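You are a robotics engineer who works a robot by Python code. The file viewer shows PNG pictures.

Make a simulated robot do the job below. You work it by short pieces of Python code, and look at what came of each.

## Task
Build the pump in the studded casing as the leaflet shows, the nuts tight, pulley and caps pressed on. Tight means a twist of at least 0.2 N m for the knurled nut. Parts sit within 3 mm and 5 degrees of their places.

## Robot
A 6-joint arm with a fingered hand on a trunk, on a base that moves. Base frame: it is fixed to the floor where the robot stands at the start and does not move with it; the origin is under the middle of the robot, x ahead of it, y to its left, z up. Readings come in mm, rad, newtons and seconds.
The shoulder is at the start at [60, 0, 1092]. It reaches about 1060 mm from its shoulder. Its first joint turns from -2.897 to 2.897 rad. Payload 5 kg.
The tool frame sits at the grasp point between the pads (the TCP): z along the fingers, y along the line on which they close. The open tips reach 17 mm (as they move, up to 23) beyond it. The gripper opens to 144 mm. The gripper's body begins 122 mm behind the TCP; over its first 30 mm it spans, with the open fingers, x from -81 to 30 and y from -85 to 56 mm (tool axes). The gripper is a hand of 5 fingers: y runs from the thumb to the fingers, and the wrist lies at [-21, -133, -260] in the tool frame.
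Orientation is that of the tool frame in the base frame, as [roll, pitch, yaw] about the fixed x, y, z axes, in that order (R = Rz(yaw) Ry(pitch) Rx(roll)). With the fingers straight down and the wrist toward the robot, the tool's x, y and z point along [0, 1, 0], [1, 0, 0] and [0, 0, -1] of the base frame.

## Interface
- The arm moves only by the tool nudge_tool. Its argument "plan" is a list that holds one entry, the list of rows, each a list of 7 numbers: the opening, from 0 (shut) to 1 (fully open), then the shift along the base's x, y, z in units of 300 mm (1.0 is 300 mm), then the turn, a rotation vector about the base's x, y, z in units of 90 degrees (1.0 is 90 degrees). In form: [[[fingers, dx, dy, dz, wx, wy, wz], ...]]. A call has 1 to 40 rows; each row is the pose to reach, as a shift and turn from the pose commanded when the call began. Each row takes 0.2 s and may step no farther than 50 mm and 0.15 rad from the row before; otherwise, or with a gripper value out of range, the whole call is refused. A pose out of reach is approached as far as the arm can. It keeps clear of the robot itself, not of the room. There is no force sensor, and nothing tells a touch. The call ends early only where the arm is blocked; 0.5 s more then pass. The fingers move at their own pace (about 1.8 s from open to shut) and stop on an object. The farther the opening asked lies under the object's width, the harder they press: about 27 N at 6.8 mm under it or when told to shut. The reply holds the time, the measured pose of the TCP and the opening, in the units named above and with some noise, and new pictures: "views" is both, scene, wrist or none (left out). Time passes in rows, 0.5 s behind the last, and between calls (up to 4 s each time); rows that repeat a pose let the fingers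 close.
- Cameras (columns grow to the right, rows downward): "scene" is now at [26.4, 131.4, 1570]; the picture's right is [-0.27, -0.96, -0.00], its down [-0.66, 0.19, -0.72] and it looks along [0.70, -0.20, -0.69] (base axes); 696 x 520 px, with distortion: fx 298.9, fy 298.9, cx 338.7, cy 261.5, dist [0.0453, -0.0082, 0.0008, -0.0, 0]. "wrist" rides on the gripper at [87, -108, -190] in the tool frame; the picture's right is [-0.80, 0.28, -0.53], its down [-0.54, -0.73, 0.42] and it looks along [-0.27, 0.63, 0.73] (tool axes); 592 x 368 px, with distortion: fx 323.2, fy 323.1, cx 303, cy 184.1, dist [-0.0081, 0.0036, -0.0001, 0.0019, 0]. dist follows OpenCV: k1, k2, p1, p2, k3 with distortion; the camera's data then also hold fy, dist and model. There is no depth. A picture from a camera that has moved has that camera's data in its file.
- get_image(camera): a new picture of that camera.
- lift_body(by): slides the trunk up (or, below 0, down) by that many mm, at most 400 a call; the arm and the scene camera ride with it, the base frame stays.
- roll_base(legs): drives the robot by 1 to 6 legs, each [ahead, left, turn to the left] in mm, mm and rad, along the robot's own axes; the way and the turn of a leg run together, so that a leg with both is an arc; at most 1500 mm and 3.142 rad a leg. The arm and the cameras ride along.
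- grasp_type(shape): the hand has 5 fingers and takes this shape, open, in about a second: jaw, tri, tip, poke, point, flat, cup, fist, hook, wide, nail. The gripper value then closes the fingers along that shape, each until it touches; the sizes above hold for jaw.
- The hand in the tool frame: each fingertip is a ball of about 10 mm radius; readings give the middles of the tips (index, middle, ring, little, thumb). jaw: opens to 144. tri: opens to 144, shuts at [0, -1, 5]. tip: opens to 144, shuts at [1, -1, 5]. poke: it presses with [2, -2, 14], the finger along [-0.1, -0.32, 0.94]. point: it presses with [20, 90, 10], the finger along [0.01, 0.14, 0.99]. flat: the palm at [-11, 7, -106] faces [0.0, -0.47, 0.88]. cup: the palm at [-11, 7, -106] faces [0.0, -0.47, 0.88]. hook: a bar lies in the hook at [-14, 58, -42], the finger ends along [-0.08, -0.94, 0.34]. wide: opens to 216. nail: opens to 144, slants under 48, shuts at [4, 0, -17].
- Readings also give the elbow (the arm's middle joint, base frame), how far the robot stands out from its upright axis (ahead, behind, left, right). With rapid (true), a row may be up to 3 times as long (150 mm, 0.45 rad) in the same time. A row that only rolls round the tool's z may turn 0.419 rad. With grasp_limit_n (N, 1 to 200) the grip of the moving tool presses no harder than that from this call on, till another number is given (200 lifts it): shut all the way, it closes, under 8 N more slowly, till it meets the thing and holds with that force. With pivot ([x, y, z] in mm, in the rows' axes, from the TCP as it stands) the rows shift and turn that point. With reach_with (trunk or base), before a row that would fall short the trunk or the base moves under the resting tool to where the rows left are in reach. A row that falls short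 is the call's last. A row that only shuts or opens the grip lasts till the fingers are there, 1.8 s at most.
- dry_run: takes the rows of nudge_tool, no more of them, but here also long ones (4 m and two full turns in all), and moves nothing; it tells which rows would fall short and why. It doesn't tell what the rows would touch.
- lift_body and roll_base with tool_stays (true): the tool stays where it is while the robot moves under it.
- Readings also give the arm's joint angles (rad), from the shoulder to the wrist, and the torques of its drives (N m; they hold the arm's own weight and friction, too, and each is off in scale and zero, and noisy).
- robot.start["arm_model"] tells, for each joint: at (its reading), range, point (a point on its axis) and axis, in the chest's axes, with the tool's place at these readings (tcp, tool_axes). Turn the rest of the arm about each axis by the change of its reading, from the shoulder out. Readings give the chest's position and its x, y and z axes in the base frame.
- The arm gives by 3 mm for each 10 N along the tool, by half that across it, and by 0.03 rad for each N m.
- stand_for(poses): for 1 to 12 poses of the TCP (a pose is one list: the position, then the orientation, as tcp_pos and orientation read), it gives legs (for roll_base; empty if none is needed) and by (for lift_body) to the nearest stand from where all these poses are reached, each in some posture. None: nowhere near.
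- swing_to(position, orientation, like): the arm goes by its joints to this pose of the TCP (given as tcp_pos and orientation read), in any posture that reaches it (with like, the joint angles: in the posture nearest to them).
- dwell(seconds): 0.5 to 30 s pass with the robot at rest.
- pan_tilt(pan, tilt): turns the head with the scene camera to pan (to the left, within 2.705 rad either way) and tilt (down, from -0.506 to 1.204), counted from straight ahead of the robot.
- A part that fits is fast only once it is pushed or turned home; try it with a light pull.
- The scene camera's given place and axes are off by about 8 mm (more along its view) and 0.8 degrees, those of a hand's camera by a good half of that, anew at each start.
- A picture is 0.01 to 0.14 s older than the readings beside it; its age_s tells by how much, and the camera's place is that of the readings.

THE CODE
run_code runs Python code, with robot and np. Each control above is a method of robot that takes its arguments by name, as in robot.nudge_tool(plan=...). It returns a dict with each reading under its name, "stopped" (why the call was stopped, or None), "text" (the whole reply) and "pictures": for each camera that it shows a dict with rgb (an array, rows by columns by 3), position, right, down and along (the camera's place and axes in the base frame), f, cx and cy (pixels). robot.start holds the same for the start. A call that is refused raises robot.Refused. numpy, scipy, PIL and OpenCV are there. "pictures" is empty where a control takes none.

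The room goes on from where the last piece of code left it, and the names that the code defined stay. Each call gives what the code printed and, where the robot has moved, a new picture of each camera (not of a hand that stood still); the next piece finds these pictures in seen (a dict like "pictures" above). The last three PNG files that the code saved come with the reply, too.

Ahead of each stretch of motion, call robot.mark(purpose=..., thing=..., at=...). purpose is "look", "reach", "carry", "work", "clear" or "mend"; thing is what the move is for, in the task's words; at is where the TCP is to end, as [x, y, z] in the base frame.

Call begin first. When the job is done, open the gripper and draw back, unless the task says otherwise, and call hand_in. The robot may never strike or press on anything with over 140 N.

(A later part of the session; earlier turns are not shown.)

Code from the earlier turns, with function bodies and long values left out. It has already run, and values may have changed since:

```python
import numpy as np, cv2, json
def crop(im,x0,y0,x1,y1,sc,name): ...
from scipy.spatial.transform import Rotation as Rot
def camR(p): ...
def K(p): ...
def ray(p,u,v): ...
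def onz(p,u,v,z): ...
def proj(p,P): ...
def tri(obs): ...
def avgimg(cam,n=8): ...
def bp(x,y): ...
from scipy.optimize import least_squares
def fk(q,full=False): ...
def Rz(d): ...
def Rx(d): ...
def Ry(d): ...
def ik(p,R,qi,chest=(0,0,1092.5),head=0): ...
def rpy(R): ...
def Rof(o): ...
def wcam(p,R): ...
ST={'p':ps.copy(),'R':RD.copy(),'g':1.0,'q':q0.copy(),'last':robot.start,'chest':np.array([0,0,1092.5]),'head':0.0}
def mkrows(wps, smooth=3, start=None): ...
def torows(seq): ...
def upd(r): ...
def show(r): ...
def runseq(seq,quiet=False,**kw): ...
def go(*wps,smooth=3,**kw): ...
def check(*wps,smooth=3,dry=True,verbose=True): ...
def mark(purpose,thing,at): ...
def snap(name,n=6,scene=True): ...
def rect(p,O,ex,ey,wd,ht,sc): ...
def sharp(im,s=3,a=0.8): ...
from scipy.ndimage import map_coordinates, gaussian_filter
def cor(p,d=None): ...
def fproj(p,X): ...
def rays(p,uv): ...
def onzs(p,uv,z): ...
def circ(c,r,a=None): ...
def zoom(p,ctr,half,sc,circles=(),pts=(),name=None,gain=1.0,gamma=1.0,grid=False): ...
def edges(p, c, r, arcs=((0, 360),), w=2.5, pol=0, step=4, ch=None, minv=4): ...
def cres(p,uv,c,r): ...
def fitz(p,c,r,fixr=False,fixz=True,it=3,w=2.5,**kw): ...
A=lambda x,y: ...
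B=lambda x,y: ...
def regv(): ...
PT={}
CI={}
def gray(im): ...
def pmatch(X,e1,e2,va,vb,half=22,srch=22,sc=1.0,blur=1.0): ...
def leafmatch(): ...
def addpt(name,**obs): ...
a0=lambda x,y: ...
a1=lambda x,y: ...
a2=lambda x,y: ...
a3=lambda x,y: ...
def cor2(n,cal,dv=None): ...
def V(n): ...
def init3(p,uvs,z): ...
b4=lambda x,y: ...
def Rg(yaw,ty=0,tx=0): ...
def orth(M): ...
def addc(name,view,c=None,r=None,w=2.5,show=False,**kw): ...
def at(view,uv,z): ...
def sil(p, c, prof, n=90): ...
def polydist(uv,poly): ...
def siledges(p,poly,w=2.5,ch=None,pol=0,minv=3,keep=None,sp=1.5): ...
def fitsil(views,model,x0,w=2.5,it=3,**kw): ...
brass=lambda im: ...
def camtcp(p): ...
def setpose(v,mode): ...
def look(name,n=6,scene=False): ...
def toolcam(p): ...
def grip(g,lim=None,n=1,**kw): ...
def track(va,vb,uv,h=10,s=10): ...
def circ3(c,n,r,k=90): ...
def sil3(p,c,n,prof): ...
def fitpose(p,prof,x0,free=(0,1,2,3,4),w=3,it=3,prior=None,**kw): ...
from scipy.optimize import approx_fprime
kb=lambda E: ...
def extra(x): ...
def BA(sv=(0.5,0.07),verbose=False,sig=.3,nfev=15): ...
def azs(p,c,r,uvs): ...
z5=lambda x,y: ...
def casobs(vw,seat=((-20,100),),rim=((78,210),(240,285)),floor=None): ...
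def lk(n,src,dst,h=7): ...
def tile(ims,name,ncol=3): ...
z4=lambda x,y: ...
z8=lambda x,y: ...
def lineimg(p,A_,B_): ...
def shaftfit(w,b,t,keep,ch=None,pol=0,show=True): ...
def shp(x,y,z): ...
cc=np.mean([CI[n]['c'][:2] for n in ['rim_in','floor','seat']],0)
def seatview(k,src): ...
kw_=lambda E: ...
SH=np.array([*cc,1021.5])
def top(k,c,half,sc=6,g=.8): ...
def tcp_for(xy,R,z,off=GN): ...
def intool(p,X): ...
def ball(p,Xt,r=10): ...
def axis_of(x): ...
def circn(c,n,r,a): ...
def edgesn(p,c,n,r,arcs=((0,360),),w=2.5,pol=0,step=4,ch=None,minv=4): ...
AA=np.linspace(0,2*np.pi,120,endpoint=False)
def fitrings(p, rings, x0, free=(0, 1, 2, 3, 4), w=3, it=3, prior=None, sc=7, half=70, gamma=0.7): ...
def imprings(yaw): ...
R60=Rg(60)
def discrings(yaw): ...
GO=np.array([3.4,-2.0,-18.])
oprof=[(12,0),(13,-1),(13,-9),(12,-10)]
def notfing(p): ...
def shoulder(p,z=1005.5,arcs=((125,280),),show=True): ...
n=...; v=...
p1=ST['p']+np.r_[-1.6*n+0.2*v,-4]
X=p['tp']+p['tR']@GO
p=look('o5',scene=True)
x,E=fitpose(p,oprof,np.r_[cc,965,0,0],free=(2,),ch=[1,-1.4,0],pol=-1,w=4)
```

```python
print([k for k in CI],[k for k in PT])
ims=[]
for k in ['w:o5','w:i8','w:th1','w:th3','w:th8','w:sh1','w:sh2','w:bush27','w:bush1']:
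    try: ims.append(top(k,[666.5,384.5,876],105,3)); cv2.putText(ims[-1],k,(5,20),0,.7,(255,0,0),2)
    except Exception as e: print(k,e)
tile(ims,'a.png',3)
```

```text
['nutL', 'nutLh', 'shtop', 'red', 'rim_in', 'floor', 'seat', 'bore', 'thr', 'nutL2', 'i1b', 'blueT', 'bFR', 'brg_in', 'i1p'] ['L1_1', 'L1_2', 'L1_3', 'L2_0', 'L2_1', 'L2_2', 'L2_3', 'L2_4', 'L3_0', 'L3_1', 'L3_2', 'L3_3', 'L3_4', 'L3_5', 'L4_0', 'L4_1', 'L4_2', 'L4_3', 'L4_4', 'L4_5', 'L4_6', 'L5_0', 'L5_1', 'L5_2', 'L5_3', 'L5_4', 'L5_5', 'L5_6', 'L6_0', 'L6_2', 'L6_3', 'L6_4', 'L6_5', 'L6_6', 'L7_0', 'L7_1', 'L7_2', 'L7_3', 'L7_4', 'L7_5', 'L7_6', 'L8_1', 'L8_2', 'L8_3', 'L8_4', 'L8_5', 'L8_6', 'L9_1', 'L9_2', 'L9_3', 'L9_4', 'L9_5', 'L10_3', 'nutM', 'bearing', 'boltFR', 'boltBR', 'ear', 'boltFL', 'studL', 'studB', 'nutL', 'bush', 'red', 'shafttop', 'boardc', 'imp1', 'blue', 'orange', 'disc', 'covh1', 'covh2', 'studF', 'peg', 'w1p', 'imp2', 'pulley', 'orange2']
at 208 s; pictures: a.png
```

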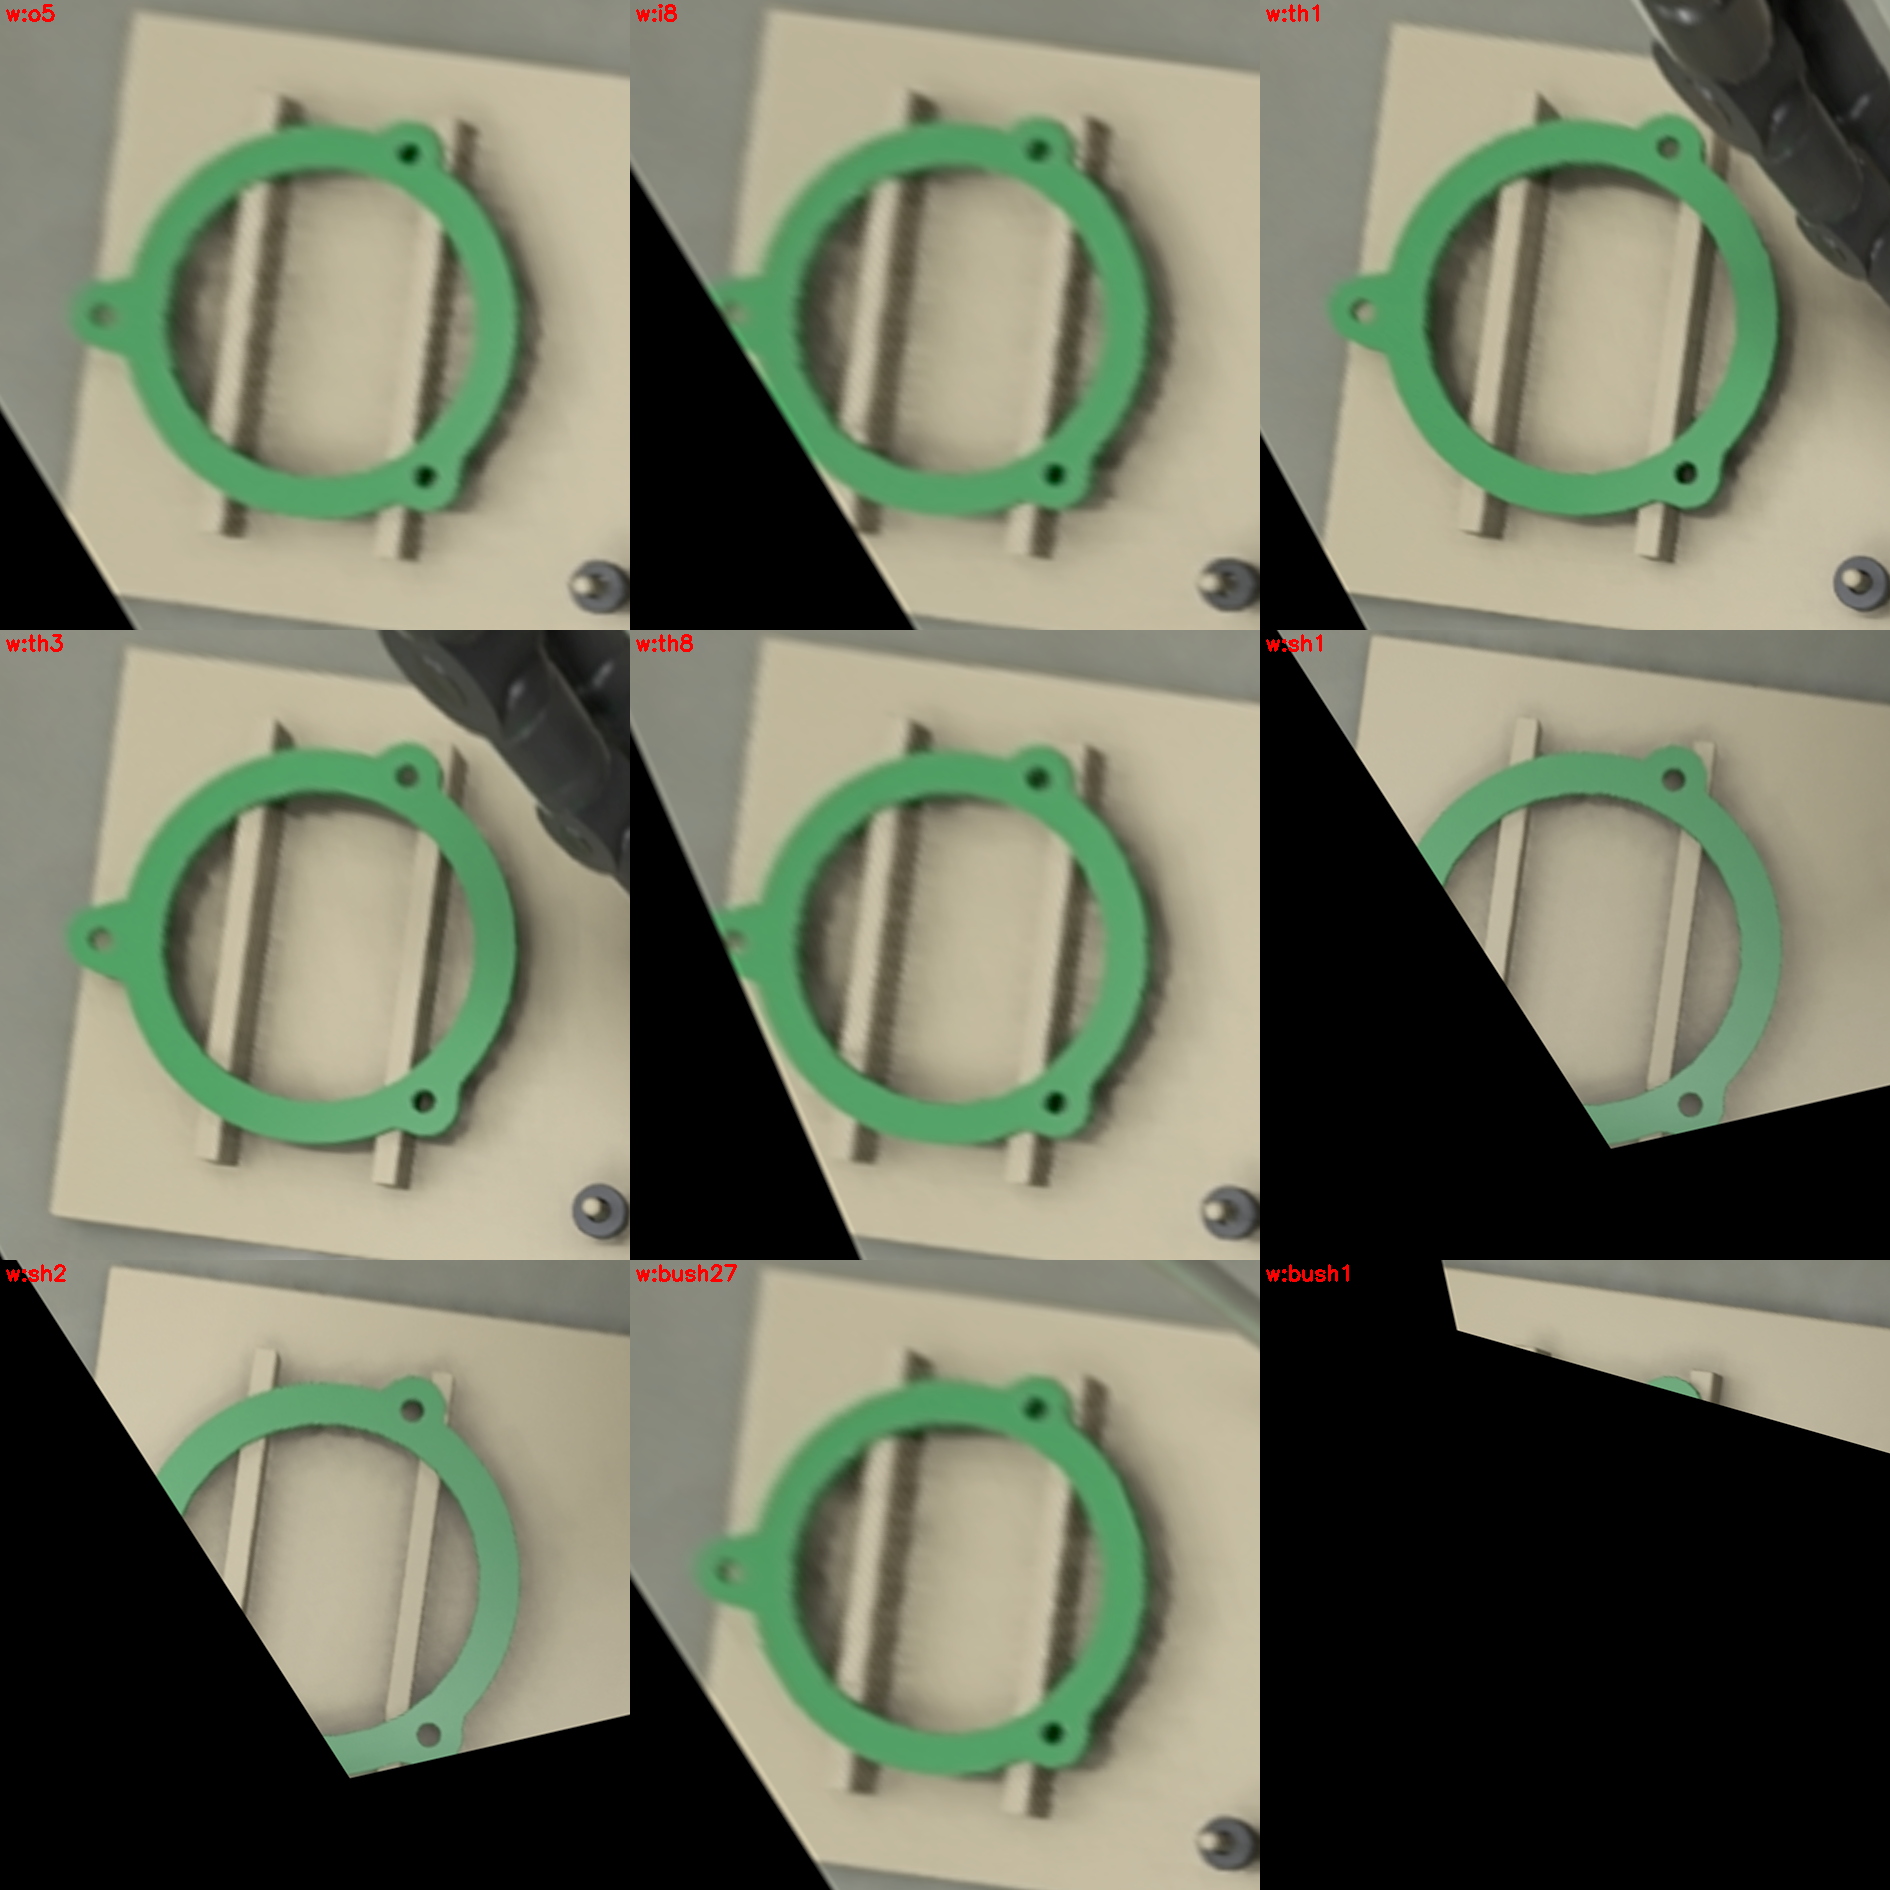

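```python
GR=[-1,1,0]
g0=np.array([664.5,382.5,876])
H0={'gL':[667.6,455.5],'gB':[721,352.5],'gF':[613.5,347.5]}
for k in ['w:th1','w:th3','w:sh1','w:sh2','w:o5','w:j6','w:d6','w:bush27']:
    first='g_out' not in CI
    addc('g_out',k,c=g0 if first else None,r=65.5 if first else None,pol=-1,ch=GR,arcs=((-10,72),(105,198),(232,316)),step=3,w=4 if 'sh' not in k else 7)
    addc('g_in',k,c=g0 if first else None,r=52 if first else None,pol=1,ch=GR,step=4,w=4 if 'sh' not in k else 7)
    for n,h in H0.items():
        if n=='gL' and 'sh' in k: continue
        try: addc(n,k,c=np.r_[h,876.] if n not in CI else None,r=4 if n not in CI else None,pol=1,ch=GR,step=15,w=2 if 'sh' not in k else 4,minv=2)
        except Exception as e: print(n,k,'fail')
BA(verbose=['g_out','g_in','gL','gB','gF','rim_in'])
for n in ['studL','studF','studB','ear']: print(n,PT[n]['X'],PT[n].get('sd'),list(PT[n]['obs']))
```

```text
g_out w:th1 [665.62 382.64 876.  ] 65.72 87 0.12
g_in w:th1 [665.44 382.67 876.  ] 51.77 90 0.12
gL w:th1 [667.81 455.03 876.  ] 3.63 24 0.12
gB w:th1 [722.28 353.41 876.  ] 3.34 24 0.03
gF w:th1 [613.8  347.46 876.  ] 3.42 24 0.11
g_out w:th3 [666.19 383.24 876.  ] 65.75 87 0.12
g_in w:th3 [666.09 383.32 876.  ] 51.77 90 0.12
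gL w:th3 [668.32 455.75 876.  ] 3.49 24 0.11
gB w:th3 [722.74 353.58 876.  ] 3.31 24 0.09
gF w:th3 [614.38 348.12 876.  ] 3.28 24 0.12
g_out w:sh1 [665.33 381.33 876.  ] 65.62 51 0.11
g_in w:sh1 [665.25 381.3  876.  ] 51.81 61 0.13
gB w:sh1 [721.55 351.79 876.  ] 3.53 24 0.03
gF w:sh1 [613.4 346.2 876. ] 3.77 24 0.12
g_out w:sh2 [665.19 381.82 876.  ] 65.52 51 0.12
g_in w:sh2 [665.05 381.82 876.  ] 51.75 60 0.13
gB w:sh2 [721.3  352.28 876.  ] 3.51 24 0.12
gF w:sh2 [613.3  346.71 876.  ] 3.74 24 0.03
g_out w:o5 [664.08 382.44 876.  ] 65.4 87 0.11
g_in w:o5 [664.02 382.53 876.  ] 51.48 90 0.12
gL w:o5 [666.42 454.56 876.  ] 3.68 24 0.1
gB w:o5 [720.67 353.33 876.  ] 2.28 24 0.06
gF w:o5 [612.59 347.47 876.  ] 3.21 24 0.1
g_out w:j6 [664.51 381.76 876.  ] 65.33 87 0.1
g_in w:j6 [664.44 381.9  876.  ] 51.46 90 0.13
gL w:j6 [666.44 453.52 876.  ] 3.79 24 0.11
gB w:j6 [721.44 352.42 876.  ] 2.38 24 0.04
gF w:j6 [613.4  347.06 876.  ] 3.02 24 0.12
g_out w:d6 [665.56 382.95 876.  ] 65.59 87 0.01
g_in w:d6 [665.49 383.08 876.  ] 51.69 90 0.11
gL w:d6 [667.75 455.17 876.  ] 3.68 24 0.01
gB w:d6 [721.54 354.   876.  ] 3.19 24 0.09
gF w:d6 [614.25 347.94 876.  ] 2.96 24 0.13
g_out w:bush27 [665.57 383.42 876.  ] 65.65 87 0.12
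g_in w:bush27 [665.37 383.55 876.  ] 51.66 90 0.12
gB w:bush27 [721.94 354.21 876.  ] 3.49 24 0.1
gF w:bush27 [613.7  348.62 876.  ] 3.28 24 0.1
cost 447.4 4039 w [-4.32  4.54 -6.45  0.37 -0.17 -0.06] [0.35 0.32 0.48 0.04 0.04 0.04] cam in tool [  90.49 -116.88 -189.74] 
s [ 5.94 -5.31 16.34  0.13 -0.4  -0.19]
rim_in [669.83  48.32 961.99] 53.28 [0.27 0.25 0.58 0.07] [0.12, 0.09, 0.09, 0.09, 0.13, 0.08, 0.12, 0.1, 0.11, 0.12, 0.1, 0.11]
g_out [664.79 381.22 877.75] 65.23 [0.33 0.4  0.65 0.1 ] [0.15, 0.09, 0.07, 0.1, 0.08, 0.06, 0.08, 0.11]
g_in [664.67 381.11 877.93] 51.41 [0.33 0.4  0.65 0.08] [0.16, 0.15, 0.17, 0.12, 0.13, 0.13, 0.1, 0.15]
gL [667.08 453.37 877.55] 3.61 [0.48 0.88 0.86 0.06] [0.07, 0.09, 0.11, 0.14, 0.05]
gB [720.53 351.75 878.17] 3.37 [0.34 0.37 0.65 0.04] [0.04, 0.09, 0.14, 0.15, 0.52, 0.39, 0.19, 0.12]
gF [613.29 346.25 877.93] 3.55 [0.31 0.37 0.65 0.03] [0.2, 0.33, 0.27, 0.28, 0.25, 0.21, 0.25, 0.18]
studL [672.23 120.39 999.75] [0.28 0.25 0.59] ['s:0', 'w:cas1', 'w:bush27', 'w:bush29', 'w:bush30', 'w:sh4', 'w:sh5', 'w:sh6', 'w:sh8', 'w:sh7', 'w:sh9', 'w:sh10', 'w:sh12']
studF [618.66  13.32 999.08] [0.29 0.3  0.61] ['w:sh4', 'w:bush30', 'w:bush27', 'w:sh5', 'w:sh6', 'w:sh8', 'w:sh7', 'w:sh9', 'w:sh10', 'w:sh12']
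studB [728.55  17.55 994.55] [2.05 0.9  3.98] ['s:cas1', 'w:cas1']
ear [687.21 -20.04 967.87] [0.42 0.29 0.72] ['w:0', 's:0', 'w:cas1', 'w:bush27', 'w:bush29', 'w:bush30']
at 208 s; pictures: none, as the robot has not moved
```

```python
cc=CI['rim_in']['c'][:2].copy(); gc=(CI['g_out']['c']+CI['g_in']['c'])/2
GH={n:CI[n]['c'][:2]-gc[:2] for n in ['gL','gB','gF']}; print(gc,GH)
ph=tcp_for(gc[:2],R60,915,off=(0,-0.7,0))
mark('reach','gasket',[ph[0],ph[1],881])
wps=[([671,150,1040],None,0.5,45),(ph+[0,-40,55],None,0.9,48),(ph,None,1.0,30)]
check(*wps,dry=False)
r=go(*wps)
r=robot.grasp_type(shape='tri'); upd(r); ST['g']=1.0; print(r['time'],r['fingertips'],r['finger_gap'])
p=look('g1',scene=True)
tile([cv2.resize(p['rgb'],None,fx=2,fy=2,interpolation=cv2.INTER_CUBIC),top('w:g1',gc,105,3.5)],'a.png',2)
```

```text
[664.73 381.16 877.84] {'gL': array([ 2.34, 72.21]), 'gB': array([ 55.8 , -29.42]), 'gF': array([-51.45, -34.91])}
rows 13 maxerr 0.0 qend [-0.43  0.63  0.    1.49  0.51  0.68 -1.29] min|q6| 0.68 maxdq [0.07 0.04 0.   0.02 0.02 0.07 0.07]
t 211.0 stop None tcp [665.  381.3 914.5] err [-0.08  0.13 -0.5 ] rerr [-0.29  0.03 -0.17] gap 139.7 q [-0.43  0.63  0.    1.49  0.5   0.68 -1.28] tq [ -0.02 -29.09   0.24 -13.25   1.35  -0.97  -0.03]
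211.9 [[12.4, 82.7, 5.3], [-12.6, 75.4, 6.5], [-35.1, -10.2, -78.3], [-51.9, -11.0, -88.3], [0.3, -82.0, 2.8]] 135.1
g1 given-cmd [-0.2   0.79 -0.22] meas-cmd [-0.08  0.63 -0.5 ] tips [[12.4, 82.7, 5.3], [0.3, -82.0, 2.8]]
at 212 s; pictures: scene, wrist, a.png
```

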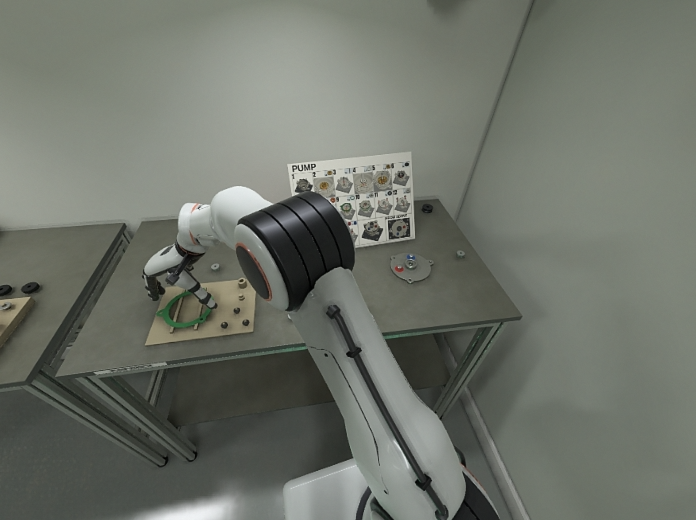

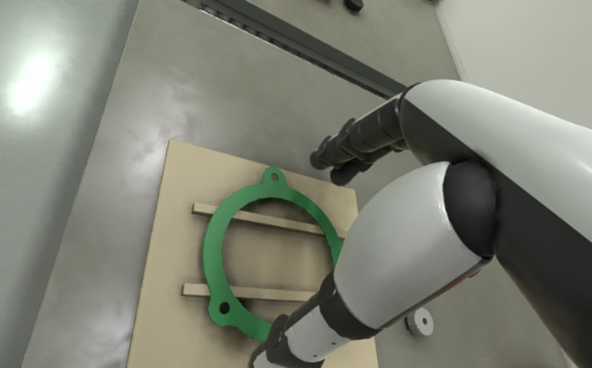

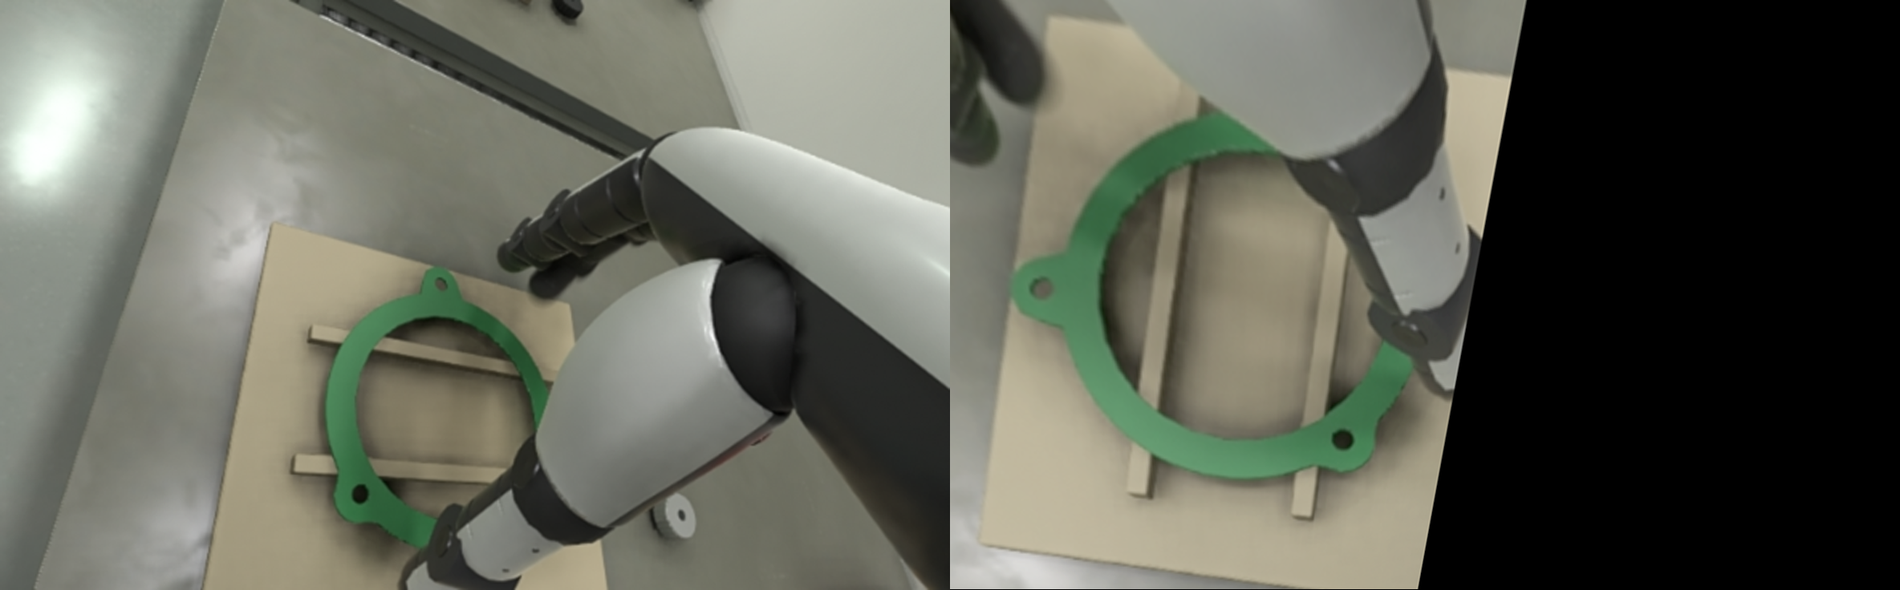

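```python
def Rpose(x): return Rot.from_rotvec(np.radians([-x[4],x[3],0])).as_matrix()@Rz(x[5])
def curve_edges(p,X,Xo,w,pol=0,ch=None,minv=3):
    # X curve points, Xo points 1 mm outward
    uv=fproj(p,X);t=np.gradient(uv,axis=0);nn=np.c_[t[:,1],-t[:,0]];nn/=np.linalg.norm(nn,axis=1)[:,None]
    nn*=np.sign(((fproj(p,Xo)-uv)*nn).sum(1))[:,None]
    s=np.arange(-w-1,w+1.01,.125);XY=uv[:,None]+nn[:,None]*s[None,:,None];im=p['rgb'].astype(float)
    chans=[im[...,k] for k in range(3)] if (pol==0 and ch is None) else [ch(im) if callable(ch) else im@np.array(ch if ch is not None else [.3,.59,.11])]
    g=np.array([np.gradient(gaussian_filter(map_coordinates(I,[XY[...,1],XY[...,0]],order=3,mode='nearest'),(0,3)),.125,axis=1) for I in chans])
    g=np.sqrt((g**2).mean(0)) if pol==0 else g[0]*pol
    g=g[:,8:-8];s=s[8:-8];k=g.argmax(1);v=g.max(1);H,Wd=im.shape[:2]
    ok=(k>0)&(k<len(s)-1)&(v>minv)&(uv[:,0]>3)&(uv[:,0]<Wd-4)&(uv[:,1]>3)&(uv[:,1]<H-4)
    return (uv+nn*s[k][:,None])[ok]
def fitbody(views,arcs,x0,free=(0,1,2,3,4,5),w=4,it=4,prior=None,sc=4,half=(110,110),gamma=.8,verbose=True):
    # arcs: (centre3 in body, r, a0, a1, step, kw)
    ps=views if isinstance(views,list) else [views];x=np.array(x0,float);free=list(free)
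    def m(y): z=x.copy();z[free]=y;return z
    def pts(z,c,r,a): return z[:3]+(np.array(c,float)+r*np.c_[np.cos(a),np.sin(a),0*a])@Rpose(z).T
    for i in range(it):
        E=[[curve_edges(p,pts(x,c,r,np.radians(np.arange(a0,a1,st))),pts(x,c,r+1,np.radians(np.arange(a0,a1,st))),w if i<1 else (2.5 if i<2 else 1.5),**k) for c,r,a0,a1,st,k in arcs] for p in ps]
        def fn(y):
            z=m(y);return np.concatenate([polydist(e,fproj(p,pts(z,a[0],a[1],AA))) for p,Ep in zip(ps,E) for e,a in zip(Ep,arcs) if len(e)]+([prior(z)] if prior else []))
        s=least_squares(fn,x[free],loss='cauchy',f_scale=.3,jac=lambda y:approx_fprime(y,fn,1e-3));x=m(s.x)
    p=ps[0]
    if verbose: print('pose',x,'tool',intool(p,x[:3]) if 'tp' in p else '','n',[len(e) for e in E[0]],'med',round(np.median(np.abs(s.fun)),2))
    u,v=fproj(p,x[:3]);im=zoom(p,(u,v),half,sc,gamma=gamma);x0_=int(round(u-half[0]));y0_=int(round(v-half[1]))
    T=lambda a:(int((a[0]-x0_+.5)*sc),int((a[1]-y0_+.5)*sc))
    for a_,e in zip(arcs,E[0]):
        for a in fproj(p,pts(x,a_[0],a_[1],np.radians(np.arange(a_[2],a_[3],a_[4])))): cv2.circle(im,T(a),1,(255,0,0),-1)
        for a in e: cv2.circle(im,T(a),1,(0,0,255),-1)
    return x,im
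ko=dict(pol=-1,ch=GR);ki=dict(pol=1,ch=GR,minv=2)
garcs=[((0,0,0),65.25,104,200,3,ko),((0,0,0),65.25,15,45,3,ko),((0,0,0),51.4,5,250,3,ki),
       (np.r_[GH['gL'],0],3.65,0,360,20,ki),(np.r_[GH['gF'],0],3.65,0,360,20,ki),(np.r_[GH['gL'],0],11,20,160,8,ko),(np.r_[GH['gF'],0],11,150,280,8,ko)]
x,im=fitbody(p,garcs,np.r_[gc,0,0,0],free=(0,1,2,5));x2,im2=fitbody(p,garcs,np.r_[gc,0,0,0]);tile([im,im2],'a.png',2)
```

```text
pose [664.23 381.17 878.26   0.     0.    -0.04] tool [ 0.44 -0.78 36.45] n [32, 10, 82, 18, 18, 18, 17] med 0.14
pose [663.84 380.9  879.22   0.24   0.51  -0.22] tool [ 0.63 -1.21 35.49] n [32, 10, 82, 18, 18, 18, 17] med 0.14
at 212 s; pictures: a.png
```

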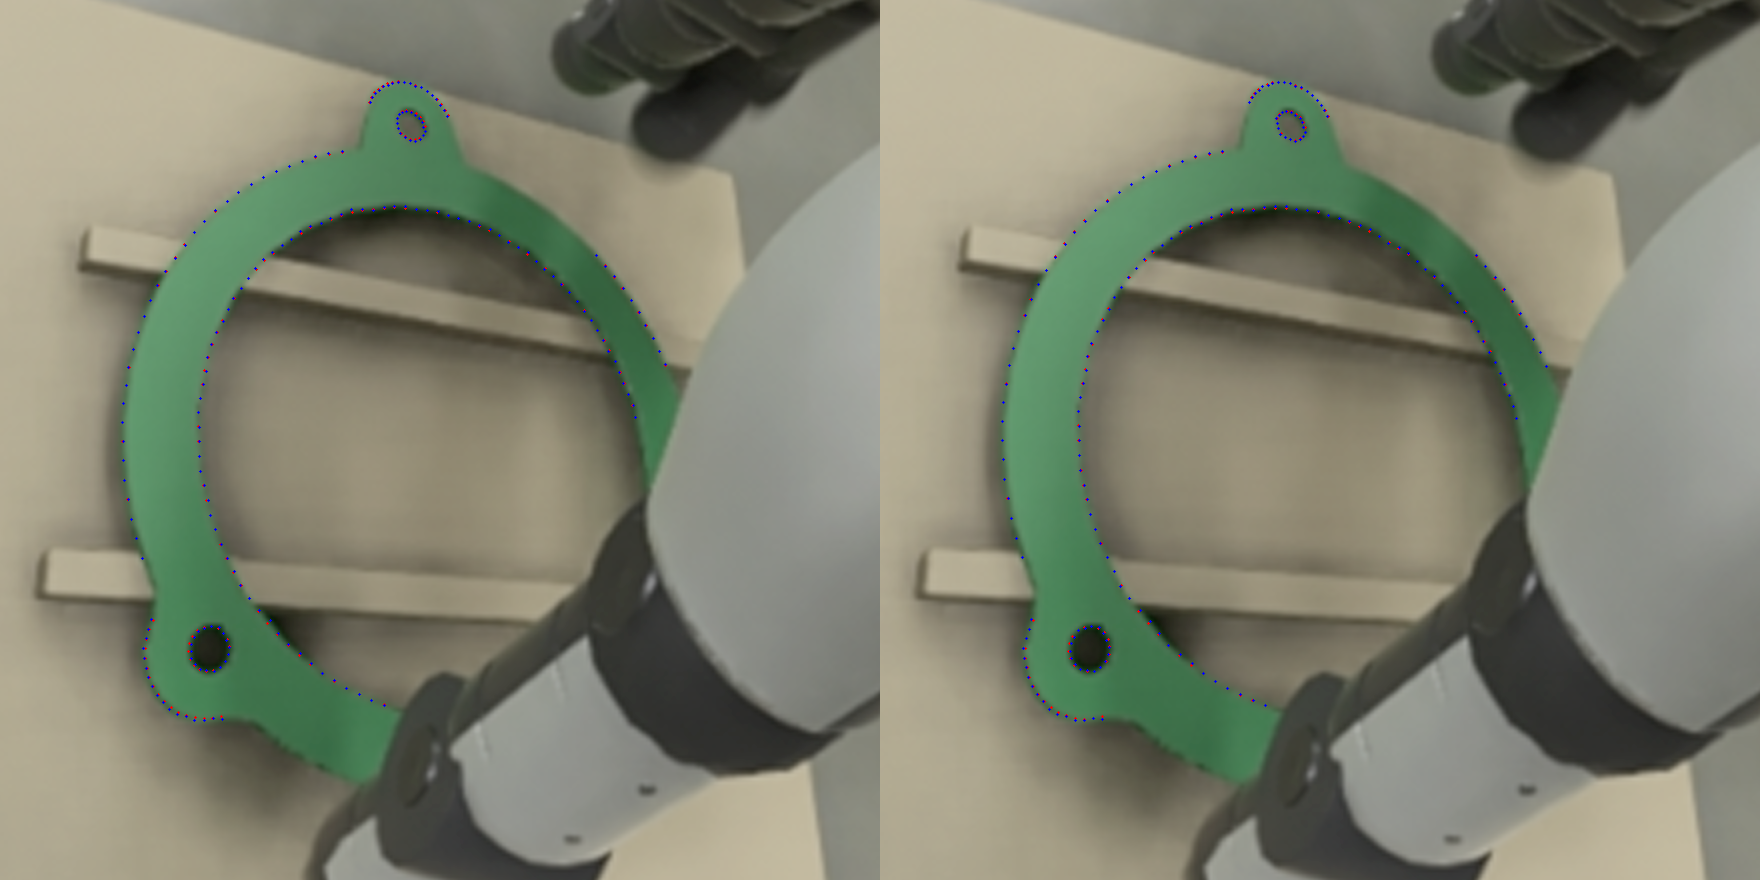

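```python
Rk=Rg(57,0,-1.1); print((Rk@np.array([0,78,6.]))[2],(Rk@np.array([0,-78,3.]))[2])
pg=np.r_[ST['p'][:2]+(R60@np.array([0.4,-0.3,0]))[:2],881.0]
r=go((pg+[0,0,16],Rk,None,12),(pg+[0,0,4],None,None,6),(pg,None,None,3),smooth=2); print(r['fingertips'])
p=look('g2',scene=True)
x,im=fitbody(p,garcs,np.r_[gc,0,0,0],free=(0,1,2,5),half=(130,130))
tile([im,zoom(V('s:g2'),gc,45,11,gamma=.7)],'a.png',2)
```

```text
-4.501493765554072 -4.496847643540727
t 213.6 stop None tcp [664.2 381.4 881.8] err [-0.39  0.29  0.8 ] rerr [-0.14 -0.05  0.14] gap 138.2 q [-0.43  0.65  0.    1.55  0.64  0.56 -1.33] tq [  0.28 -27.77   0.28 -12.65   1.07  -0.86  -0.02]
[[12.4, 82.7, 5.3], [-12.0, 82.3, 6.1], [-35.1, -10.2, -78.3], [-51.9, -11.0, -88.3], [-0.1, -83.5, 3.8]]
g2 given-cmd [0.35 0.41 0.69] meas-cmd [-0.39  0.29  0.8 ] tips [[12.4, 82.7, 5.3], [-0.1, -83.5, 3.8]]
pose [664.7  381.55 878.     0.     0.    -0.  ] tool [-0.05  0.18  3.58] n [32, 8, 76, 18, 18, 18, 17] med 0.23
at 214 s; pictures: scene, wrist, a.png
```

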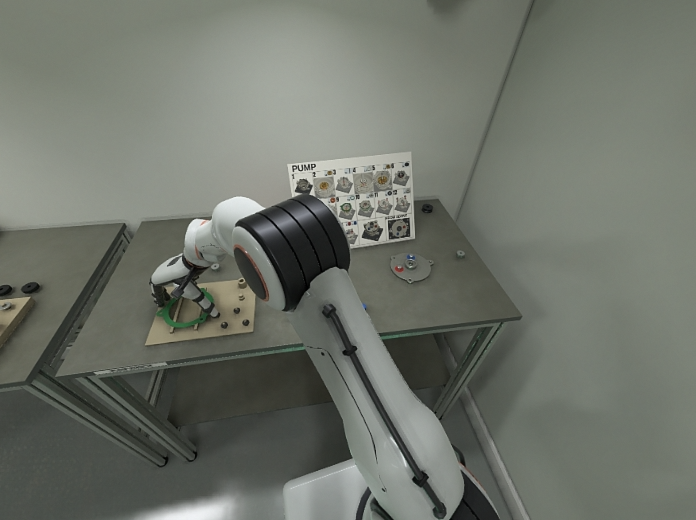

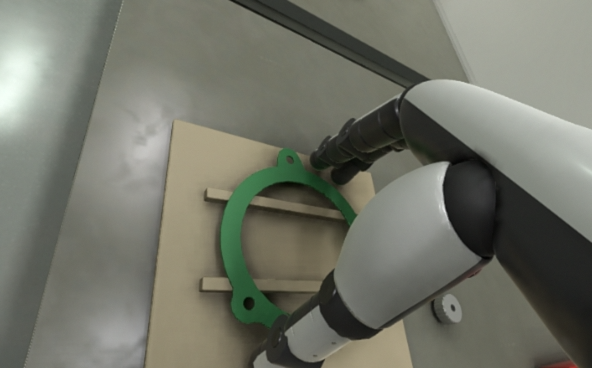

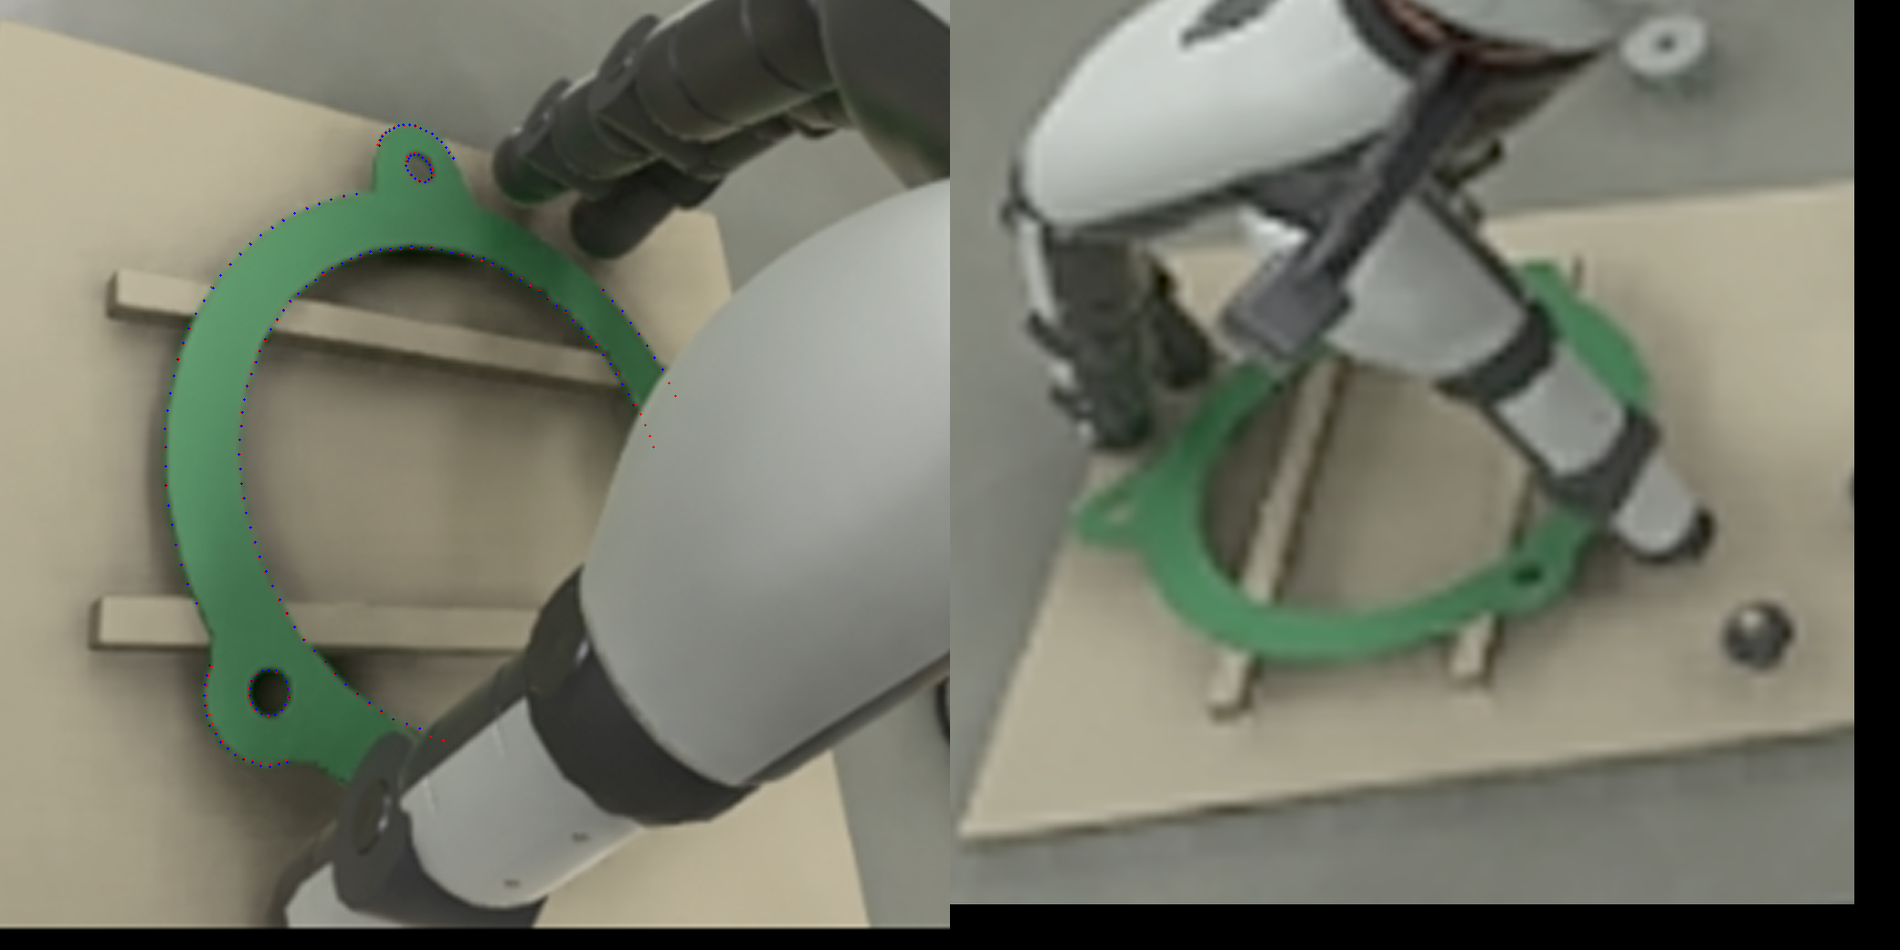

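```python
p1=ST['p']+[0,0,0.4]
r=runseq([(p1,Rk,0.0)]*5,grasp_limit_n=7); print(r['fingertips'])
p=look('g3'); x,im0=fitbody(p,garcs,np.r_[gc,0,0,0],half=(130,130),sc=3.5)
tile([im0],'a.png',2)
```

```text
t 215.1 stop None tcp [663.9 381.  882.3] err [-0.69 -0.11  0.9 ] rerr [-0.22 -0.06 -0.04] gap 122.6 q [-0.43  0.65  0.    1.55  0.63  0.56 -1.32] tq [  0.04 -26.35   0.14 -12.36   0.99  -0.88   0.05]
[[12.8, 73.3, 4.4], [-12.5, 74.3, 4.1], [-35.1, -10.5, -83.9], [-51.7, -10.0, -94.1], [-0.5, -73.6, 4.0]]
g3 given-cmd [-0.02 -0.18  1.18] meas-cmd [-0.69 -0.11  0.9 ] tips [[12.8, 73.3, 4.4], [-0.5, -73.6, 4.0]]
pose [664.58 381.43 879.43   0.48   1.09   0.02] tool [-0.03  0.48  2.74] n [32, 9, 79, 18, 18, 18, 17] med 0.22
at 215 s; pictures: scene, wrist, a.png
```

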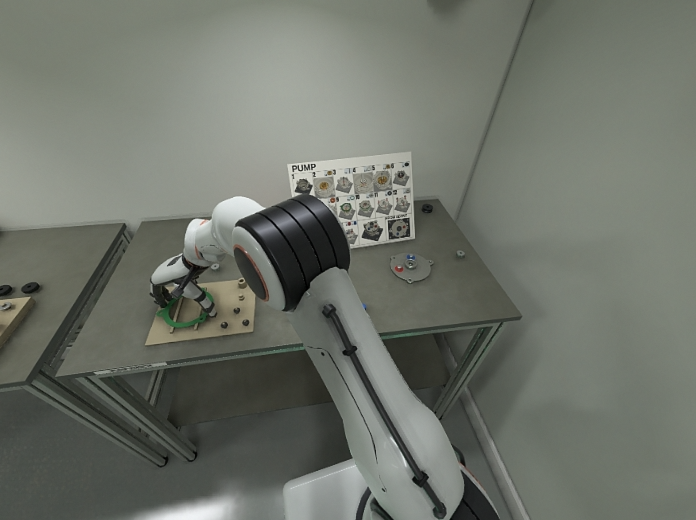

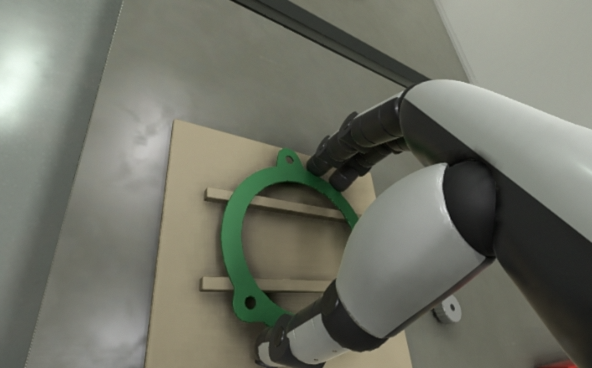

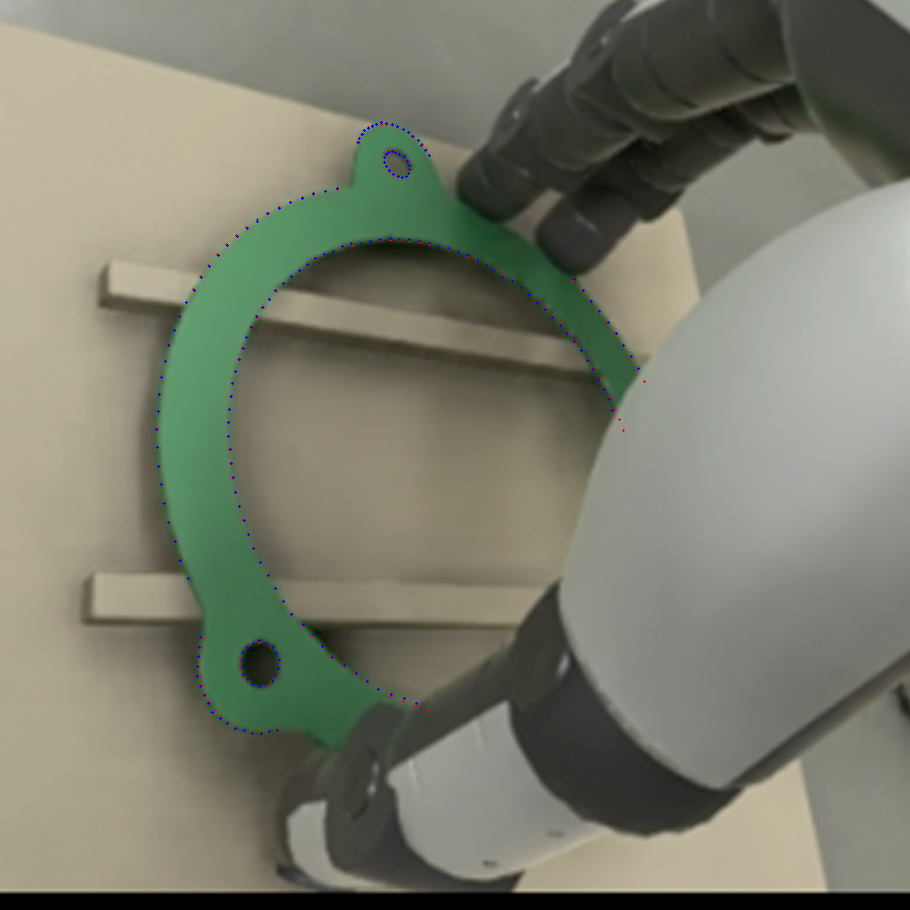

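```python
mark('carry','gasket',[cc[0],cc[1],985])
r=go((ST['p']+[0,0,4],None,None,2),(ST['p']+[0,0,14],None,None,5),smooth=1); print(r['fingertips'])
p=look('g4'); x,im0=fitbody(p,garcs,np.r_[gc+[0,0,13],0,0,0],half=(130,130),sc=3.5,w=6)
tile([im0],'a.png',2)
```

```text
t 216.4 stop None tcp [663.9 381.4 894.6] err [-0.69  0.29 -0.8 ] rerr [-0.17 -0.09  0.02] gap 123.4 q [-0.43  0.63  0.    1.54  0.6   0.58 -1.29] tq [  0.2  -29.17   0.26 -13.68   1.09  -0.72   0.09]
[[12.8, 73.3, 4.4], [-13.3, 73.3, 4.2], [-36.2, -6.8, -92.6], [-51.8, -7.5, -99.8], [-0.5, -73.6, 4.0]]
g4 given-cmd [-0.29  1.95 -0.82] meas-cmd [-0.69  0.29 -0.8 ] tips [[12.8, 73.3, 4.4], [-0.5, -73.6, 4.0]]
pose [664.48 382.65 891.36   0.49   0.85  -0.15] tool [0.21 0.78 3.44] n [32, 9, 78, 18, 18, 18, 17] med 0.23
at 216 s; pictures: scene, wrist, a.png
```

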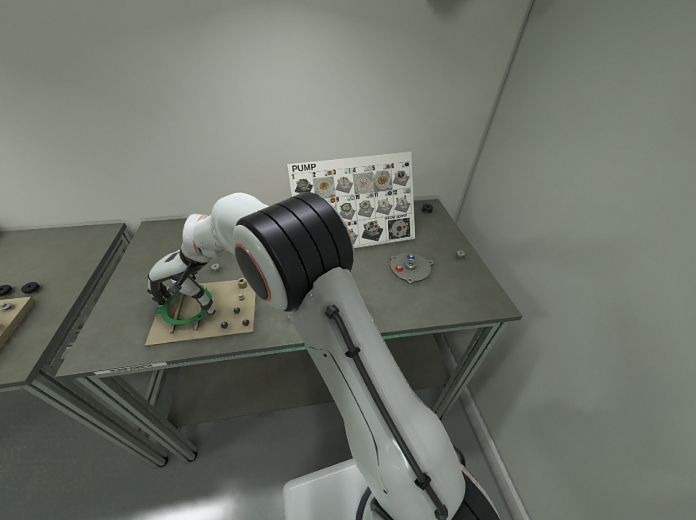

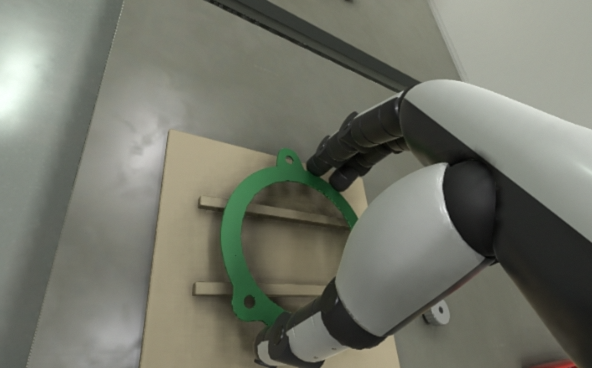

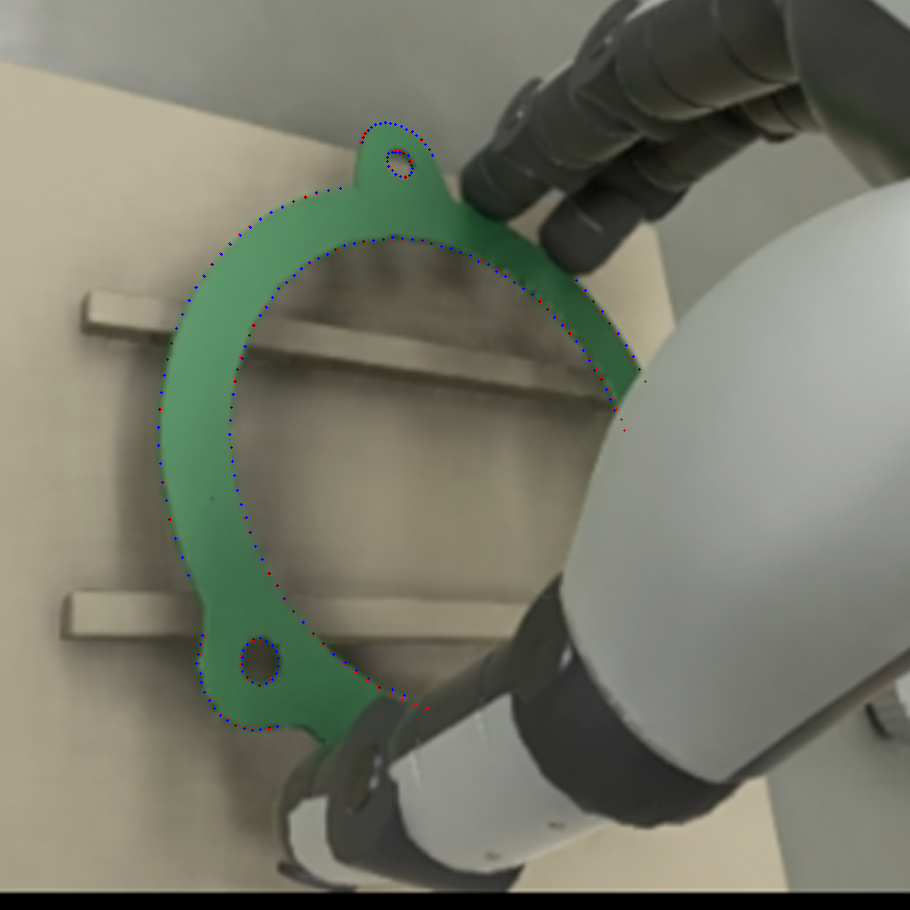

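```python
GG=np.array([0.1,0.5,3.4])
ph=tcp_for(cc,Rk,1010,off=GG)+[0.4,0.1,0]; print(ph)
wps=[(ST['p']+[0,-3,35],None,None,16),([667,290,1030],None,None,36),([668,200,1048],None,None,36),(ph+[0,8,38],None,None,36),(ph+[0,0,20],None,None,14),(ph,None,None,10)]
check(*wps,smooth=3,dry=False)
r=go(*wps,smooth=3); print(r['fingertips'])
p=look('g5',scene=True); x,im0=fitbody(p,garcs,np.r_[p['tp']+p['tR']@GG,0,0,0],half=(130,130),sc=3.5,w=4)
SL,SF=PT['studL']['X'],PT['studF']['X']; SB=np.r_[cc+GH['gB'],999.5]
def holes(x): return {n:x[:3]+Rpose(x)@np.r_[h,0] for n,h in GH.items()}
print(holes(x),SL,SF,SB)
ims=[zoom(p,S,25,12,circles=[(S,3),(holes(x)[n],3.65),(np.r_[holes(x)[n][:2],S[2]],3.65)],gamma=.8) for n,S in (('gL',SL),('gF',SF))]
tile([im0]+ims,'a.png',3)
```

```text
[ 670.01   47.29 1010.  ]
rows 21 maxerr 0.0 qend [ 0.15  0.38  0.    1.62  0.44  1.14 -1.84] min|q6| 0.59 maxdq [0.05 0.05 0.   0.01 0.03 0.06 0.06]
t 221.1 stop None tcp [ 670.3   48.3 1011.3] err [0.29 1.01 1.3 ] rerr [-0.17 -0.09  0.02] gap 0.0 q [ 0.14  0.38  0.    1.62  0.44  1.14 -1.83] tq [  0.12 -23.45   0.18 -13.19   2.34   0.57  -0.02]
[[11.9, 7.7, 6.2], [-11.5, 9.2, 5.9], [-36.7, -9.9, -79.8], [-52.1, -12.0, -88.2], [0.5, -13.4, 5.1]]
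g5 given-cmd [-0.33  1.67  1.32] meas-cmd [0.29 1.01 1.3 ] tips [[11.9, 7.7, 6.2], [0.5, -13.4, 5.1]]
pose [674.37  55.52 983.94  14.12  -3.17   4.01] tool [ 0.35  7.95 27.2 ] n [1, 0, 3, 0, 8, 3, 0] med 0.16
{'gL': array([672.23, 127.59, 988.55]), 'gB': array([730.17,  30.51, 968.47]), 'gF': array([626.71,  16.82, 993.76])} [672.23 120.39 999.75] [618.66  13.32 999.08] [725.63  18.9  999.5 ]
at 221 s; pictures: scene, wrist, a.png
```

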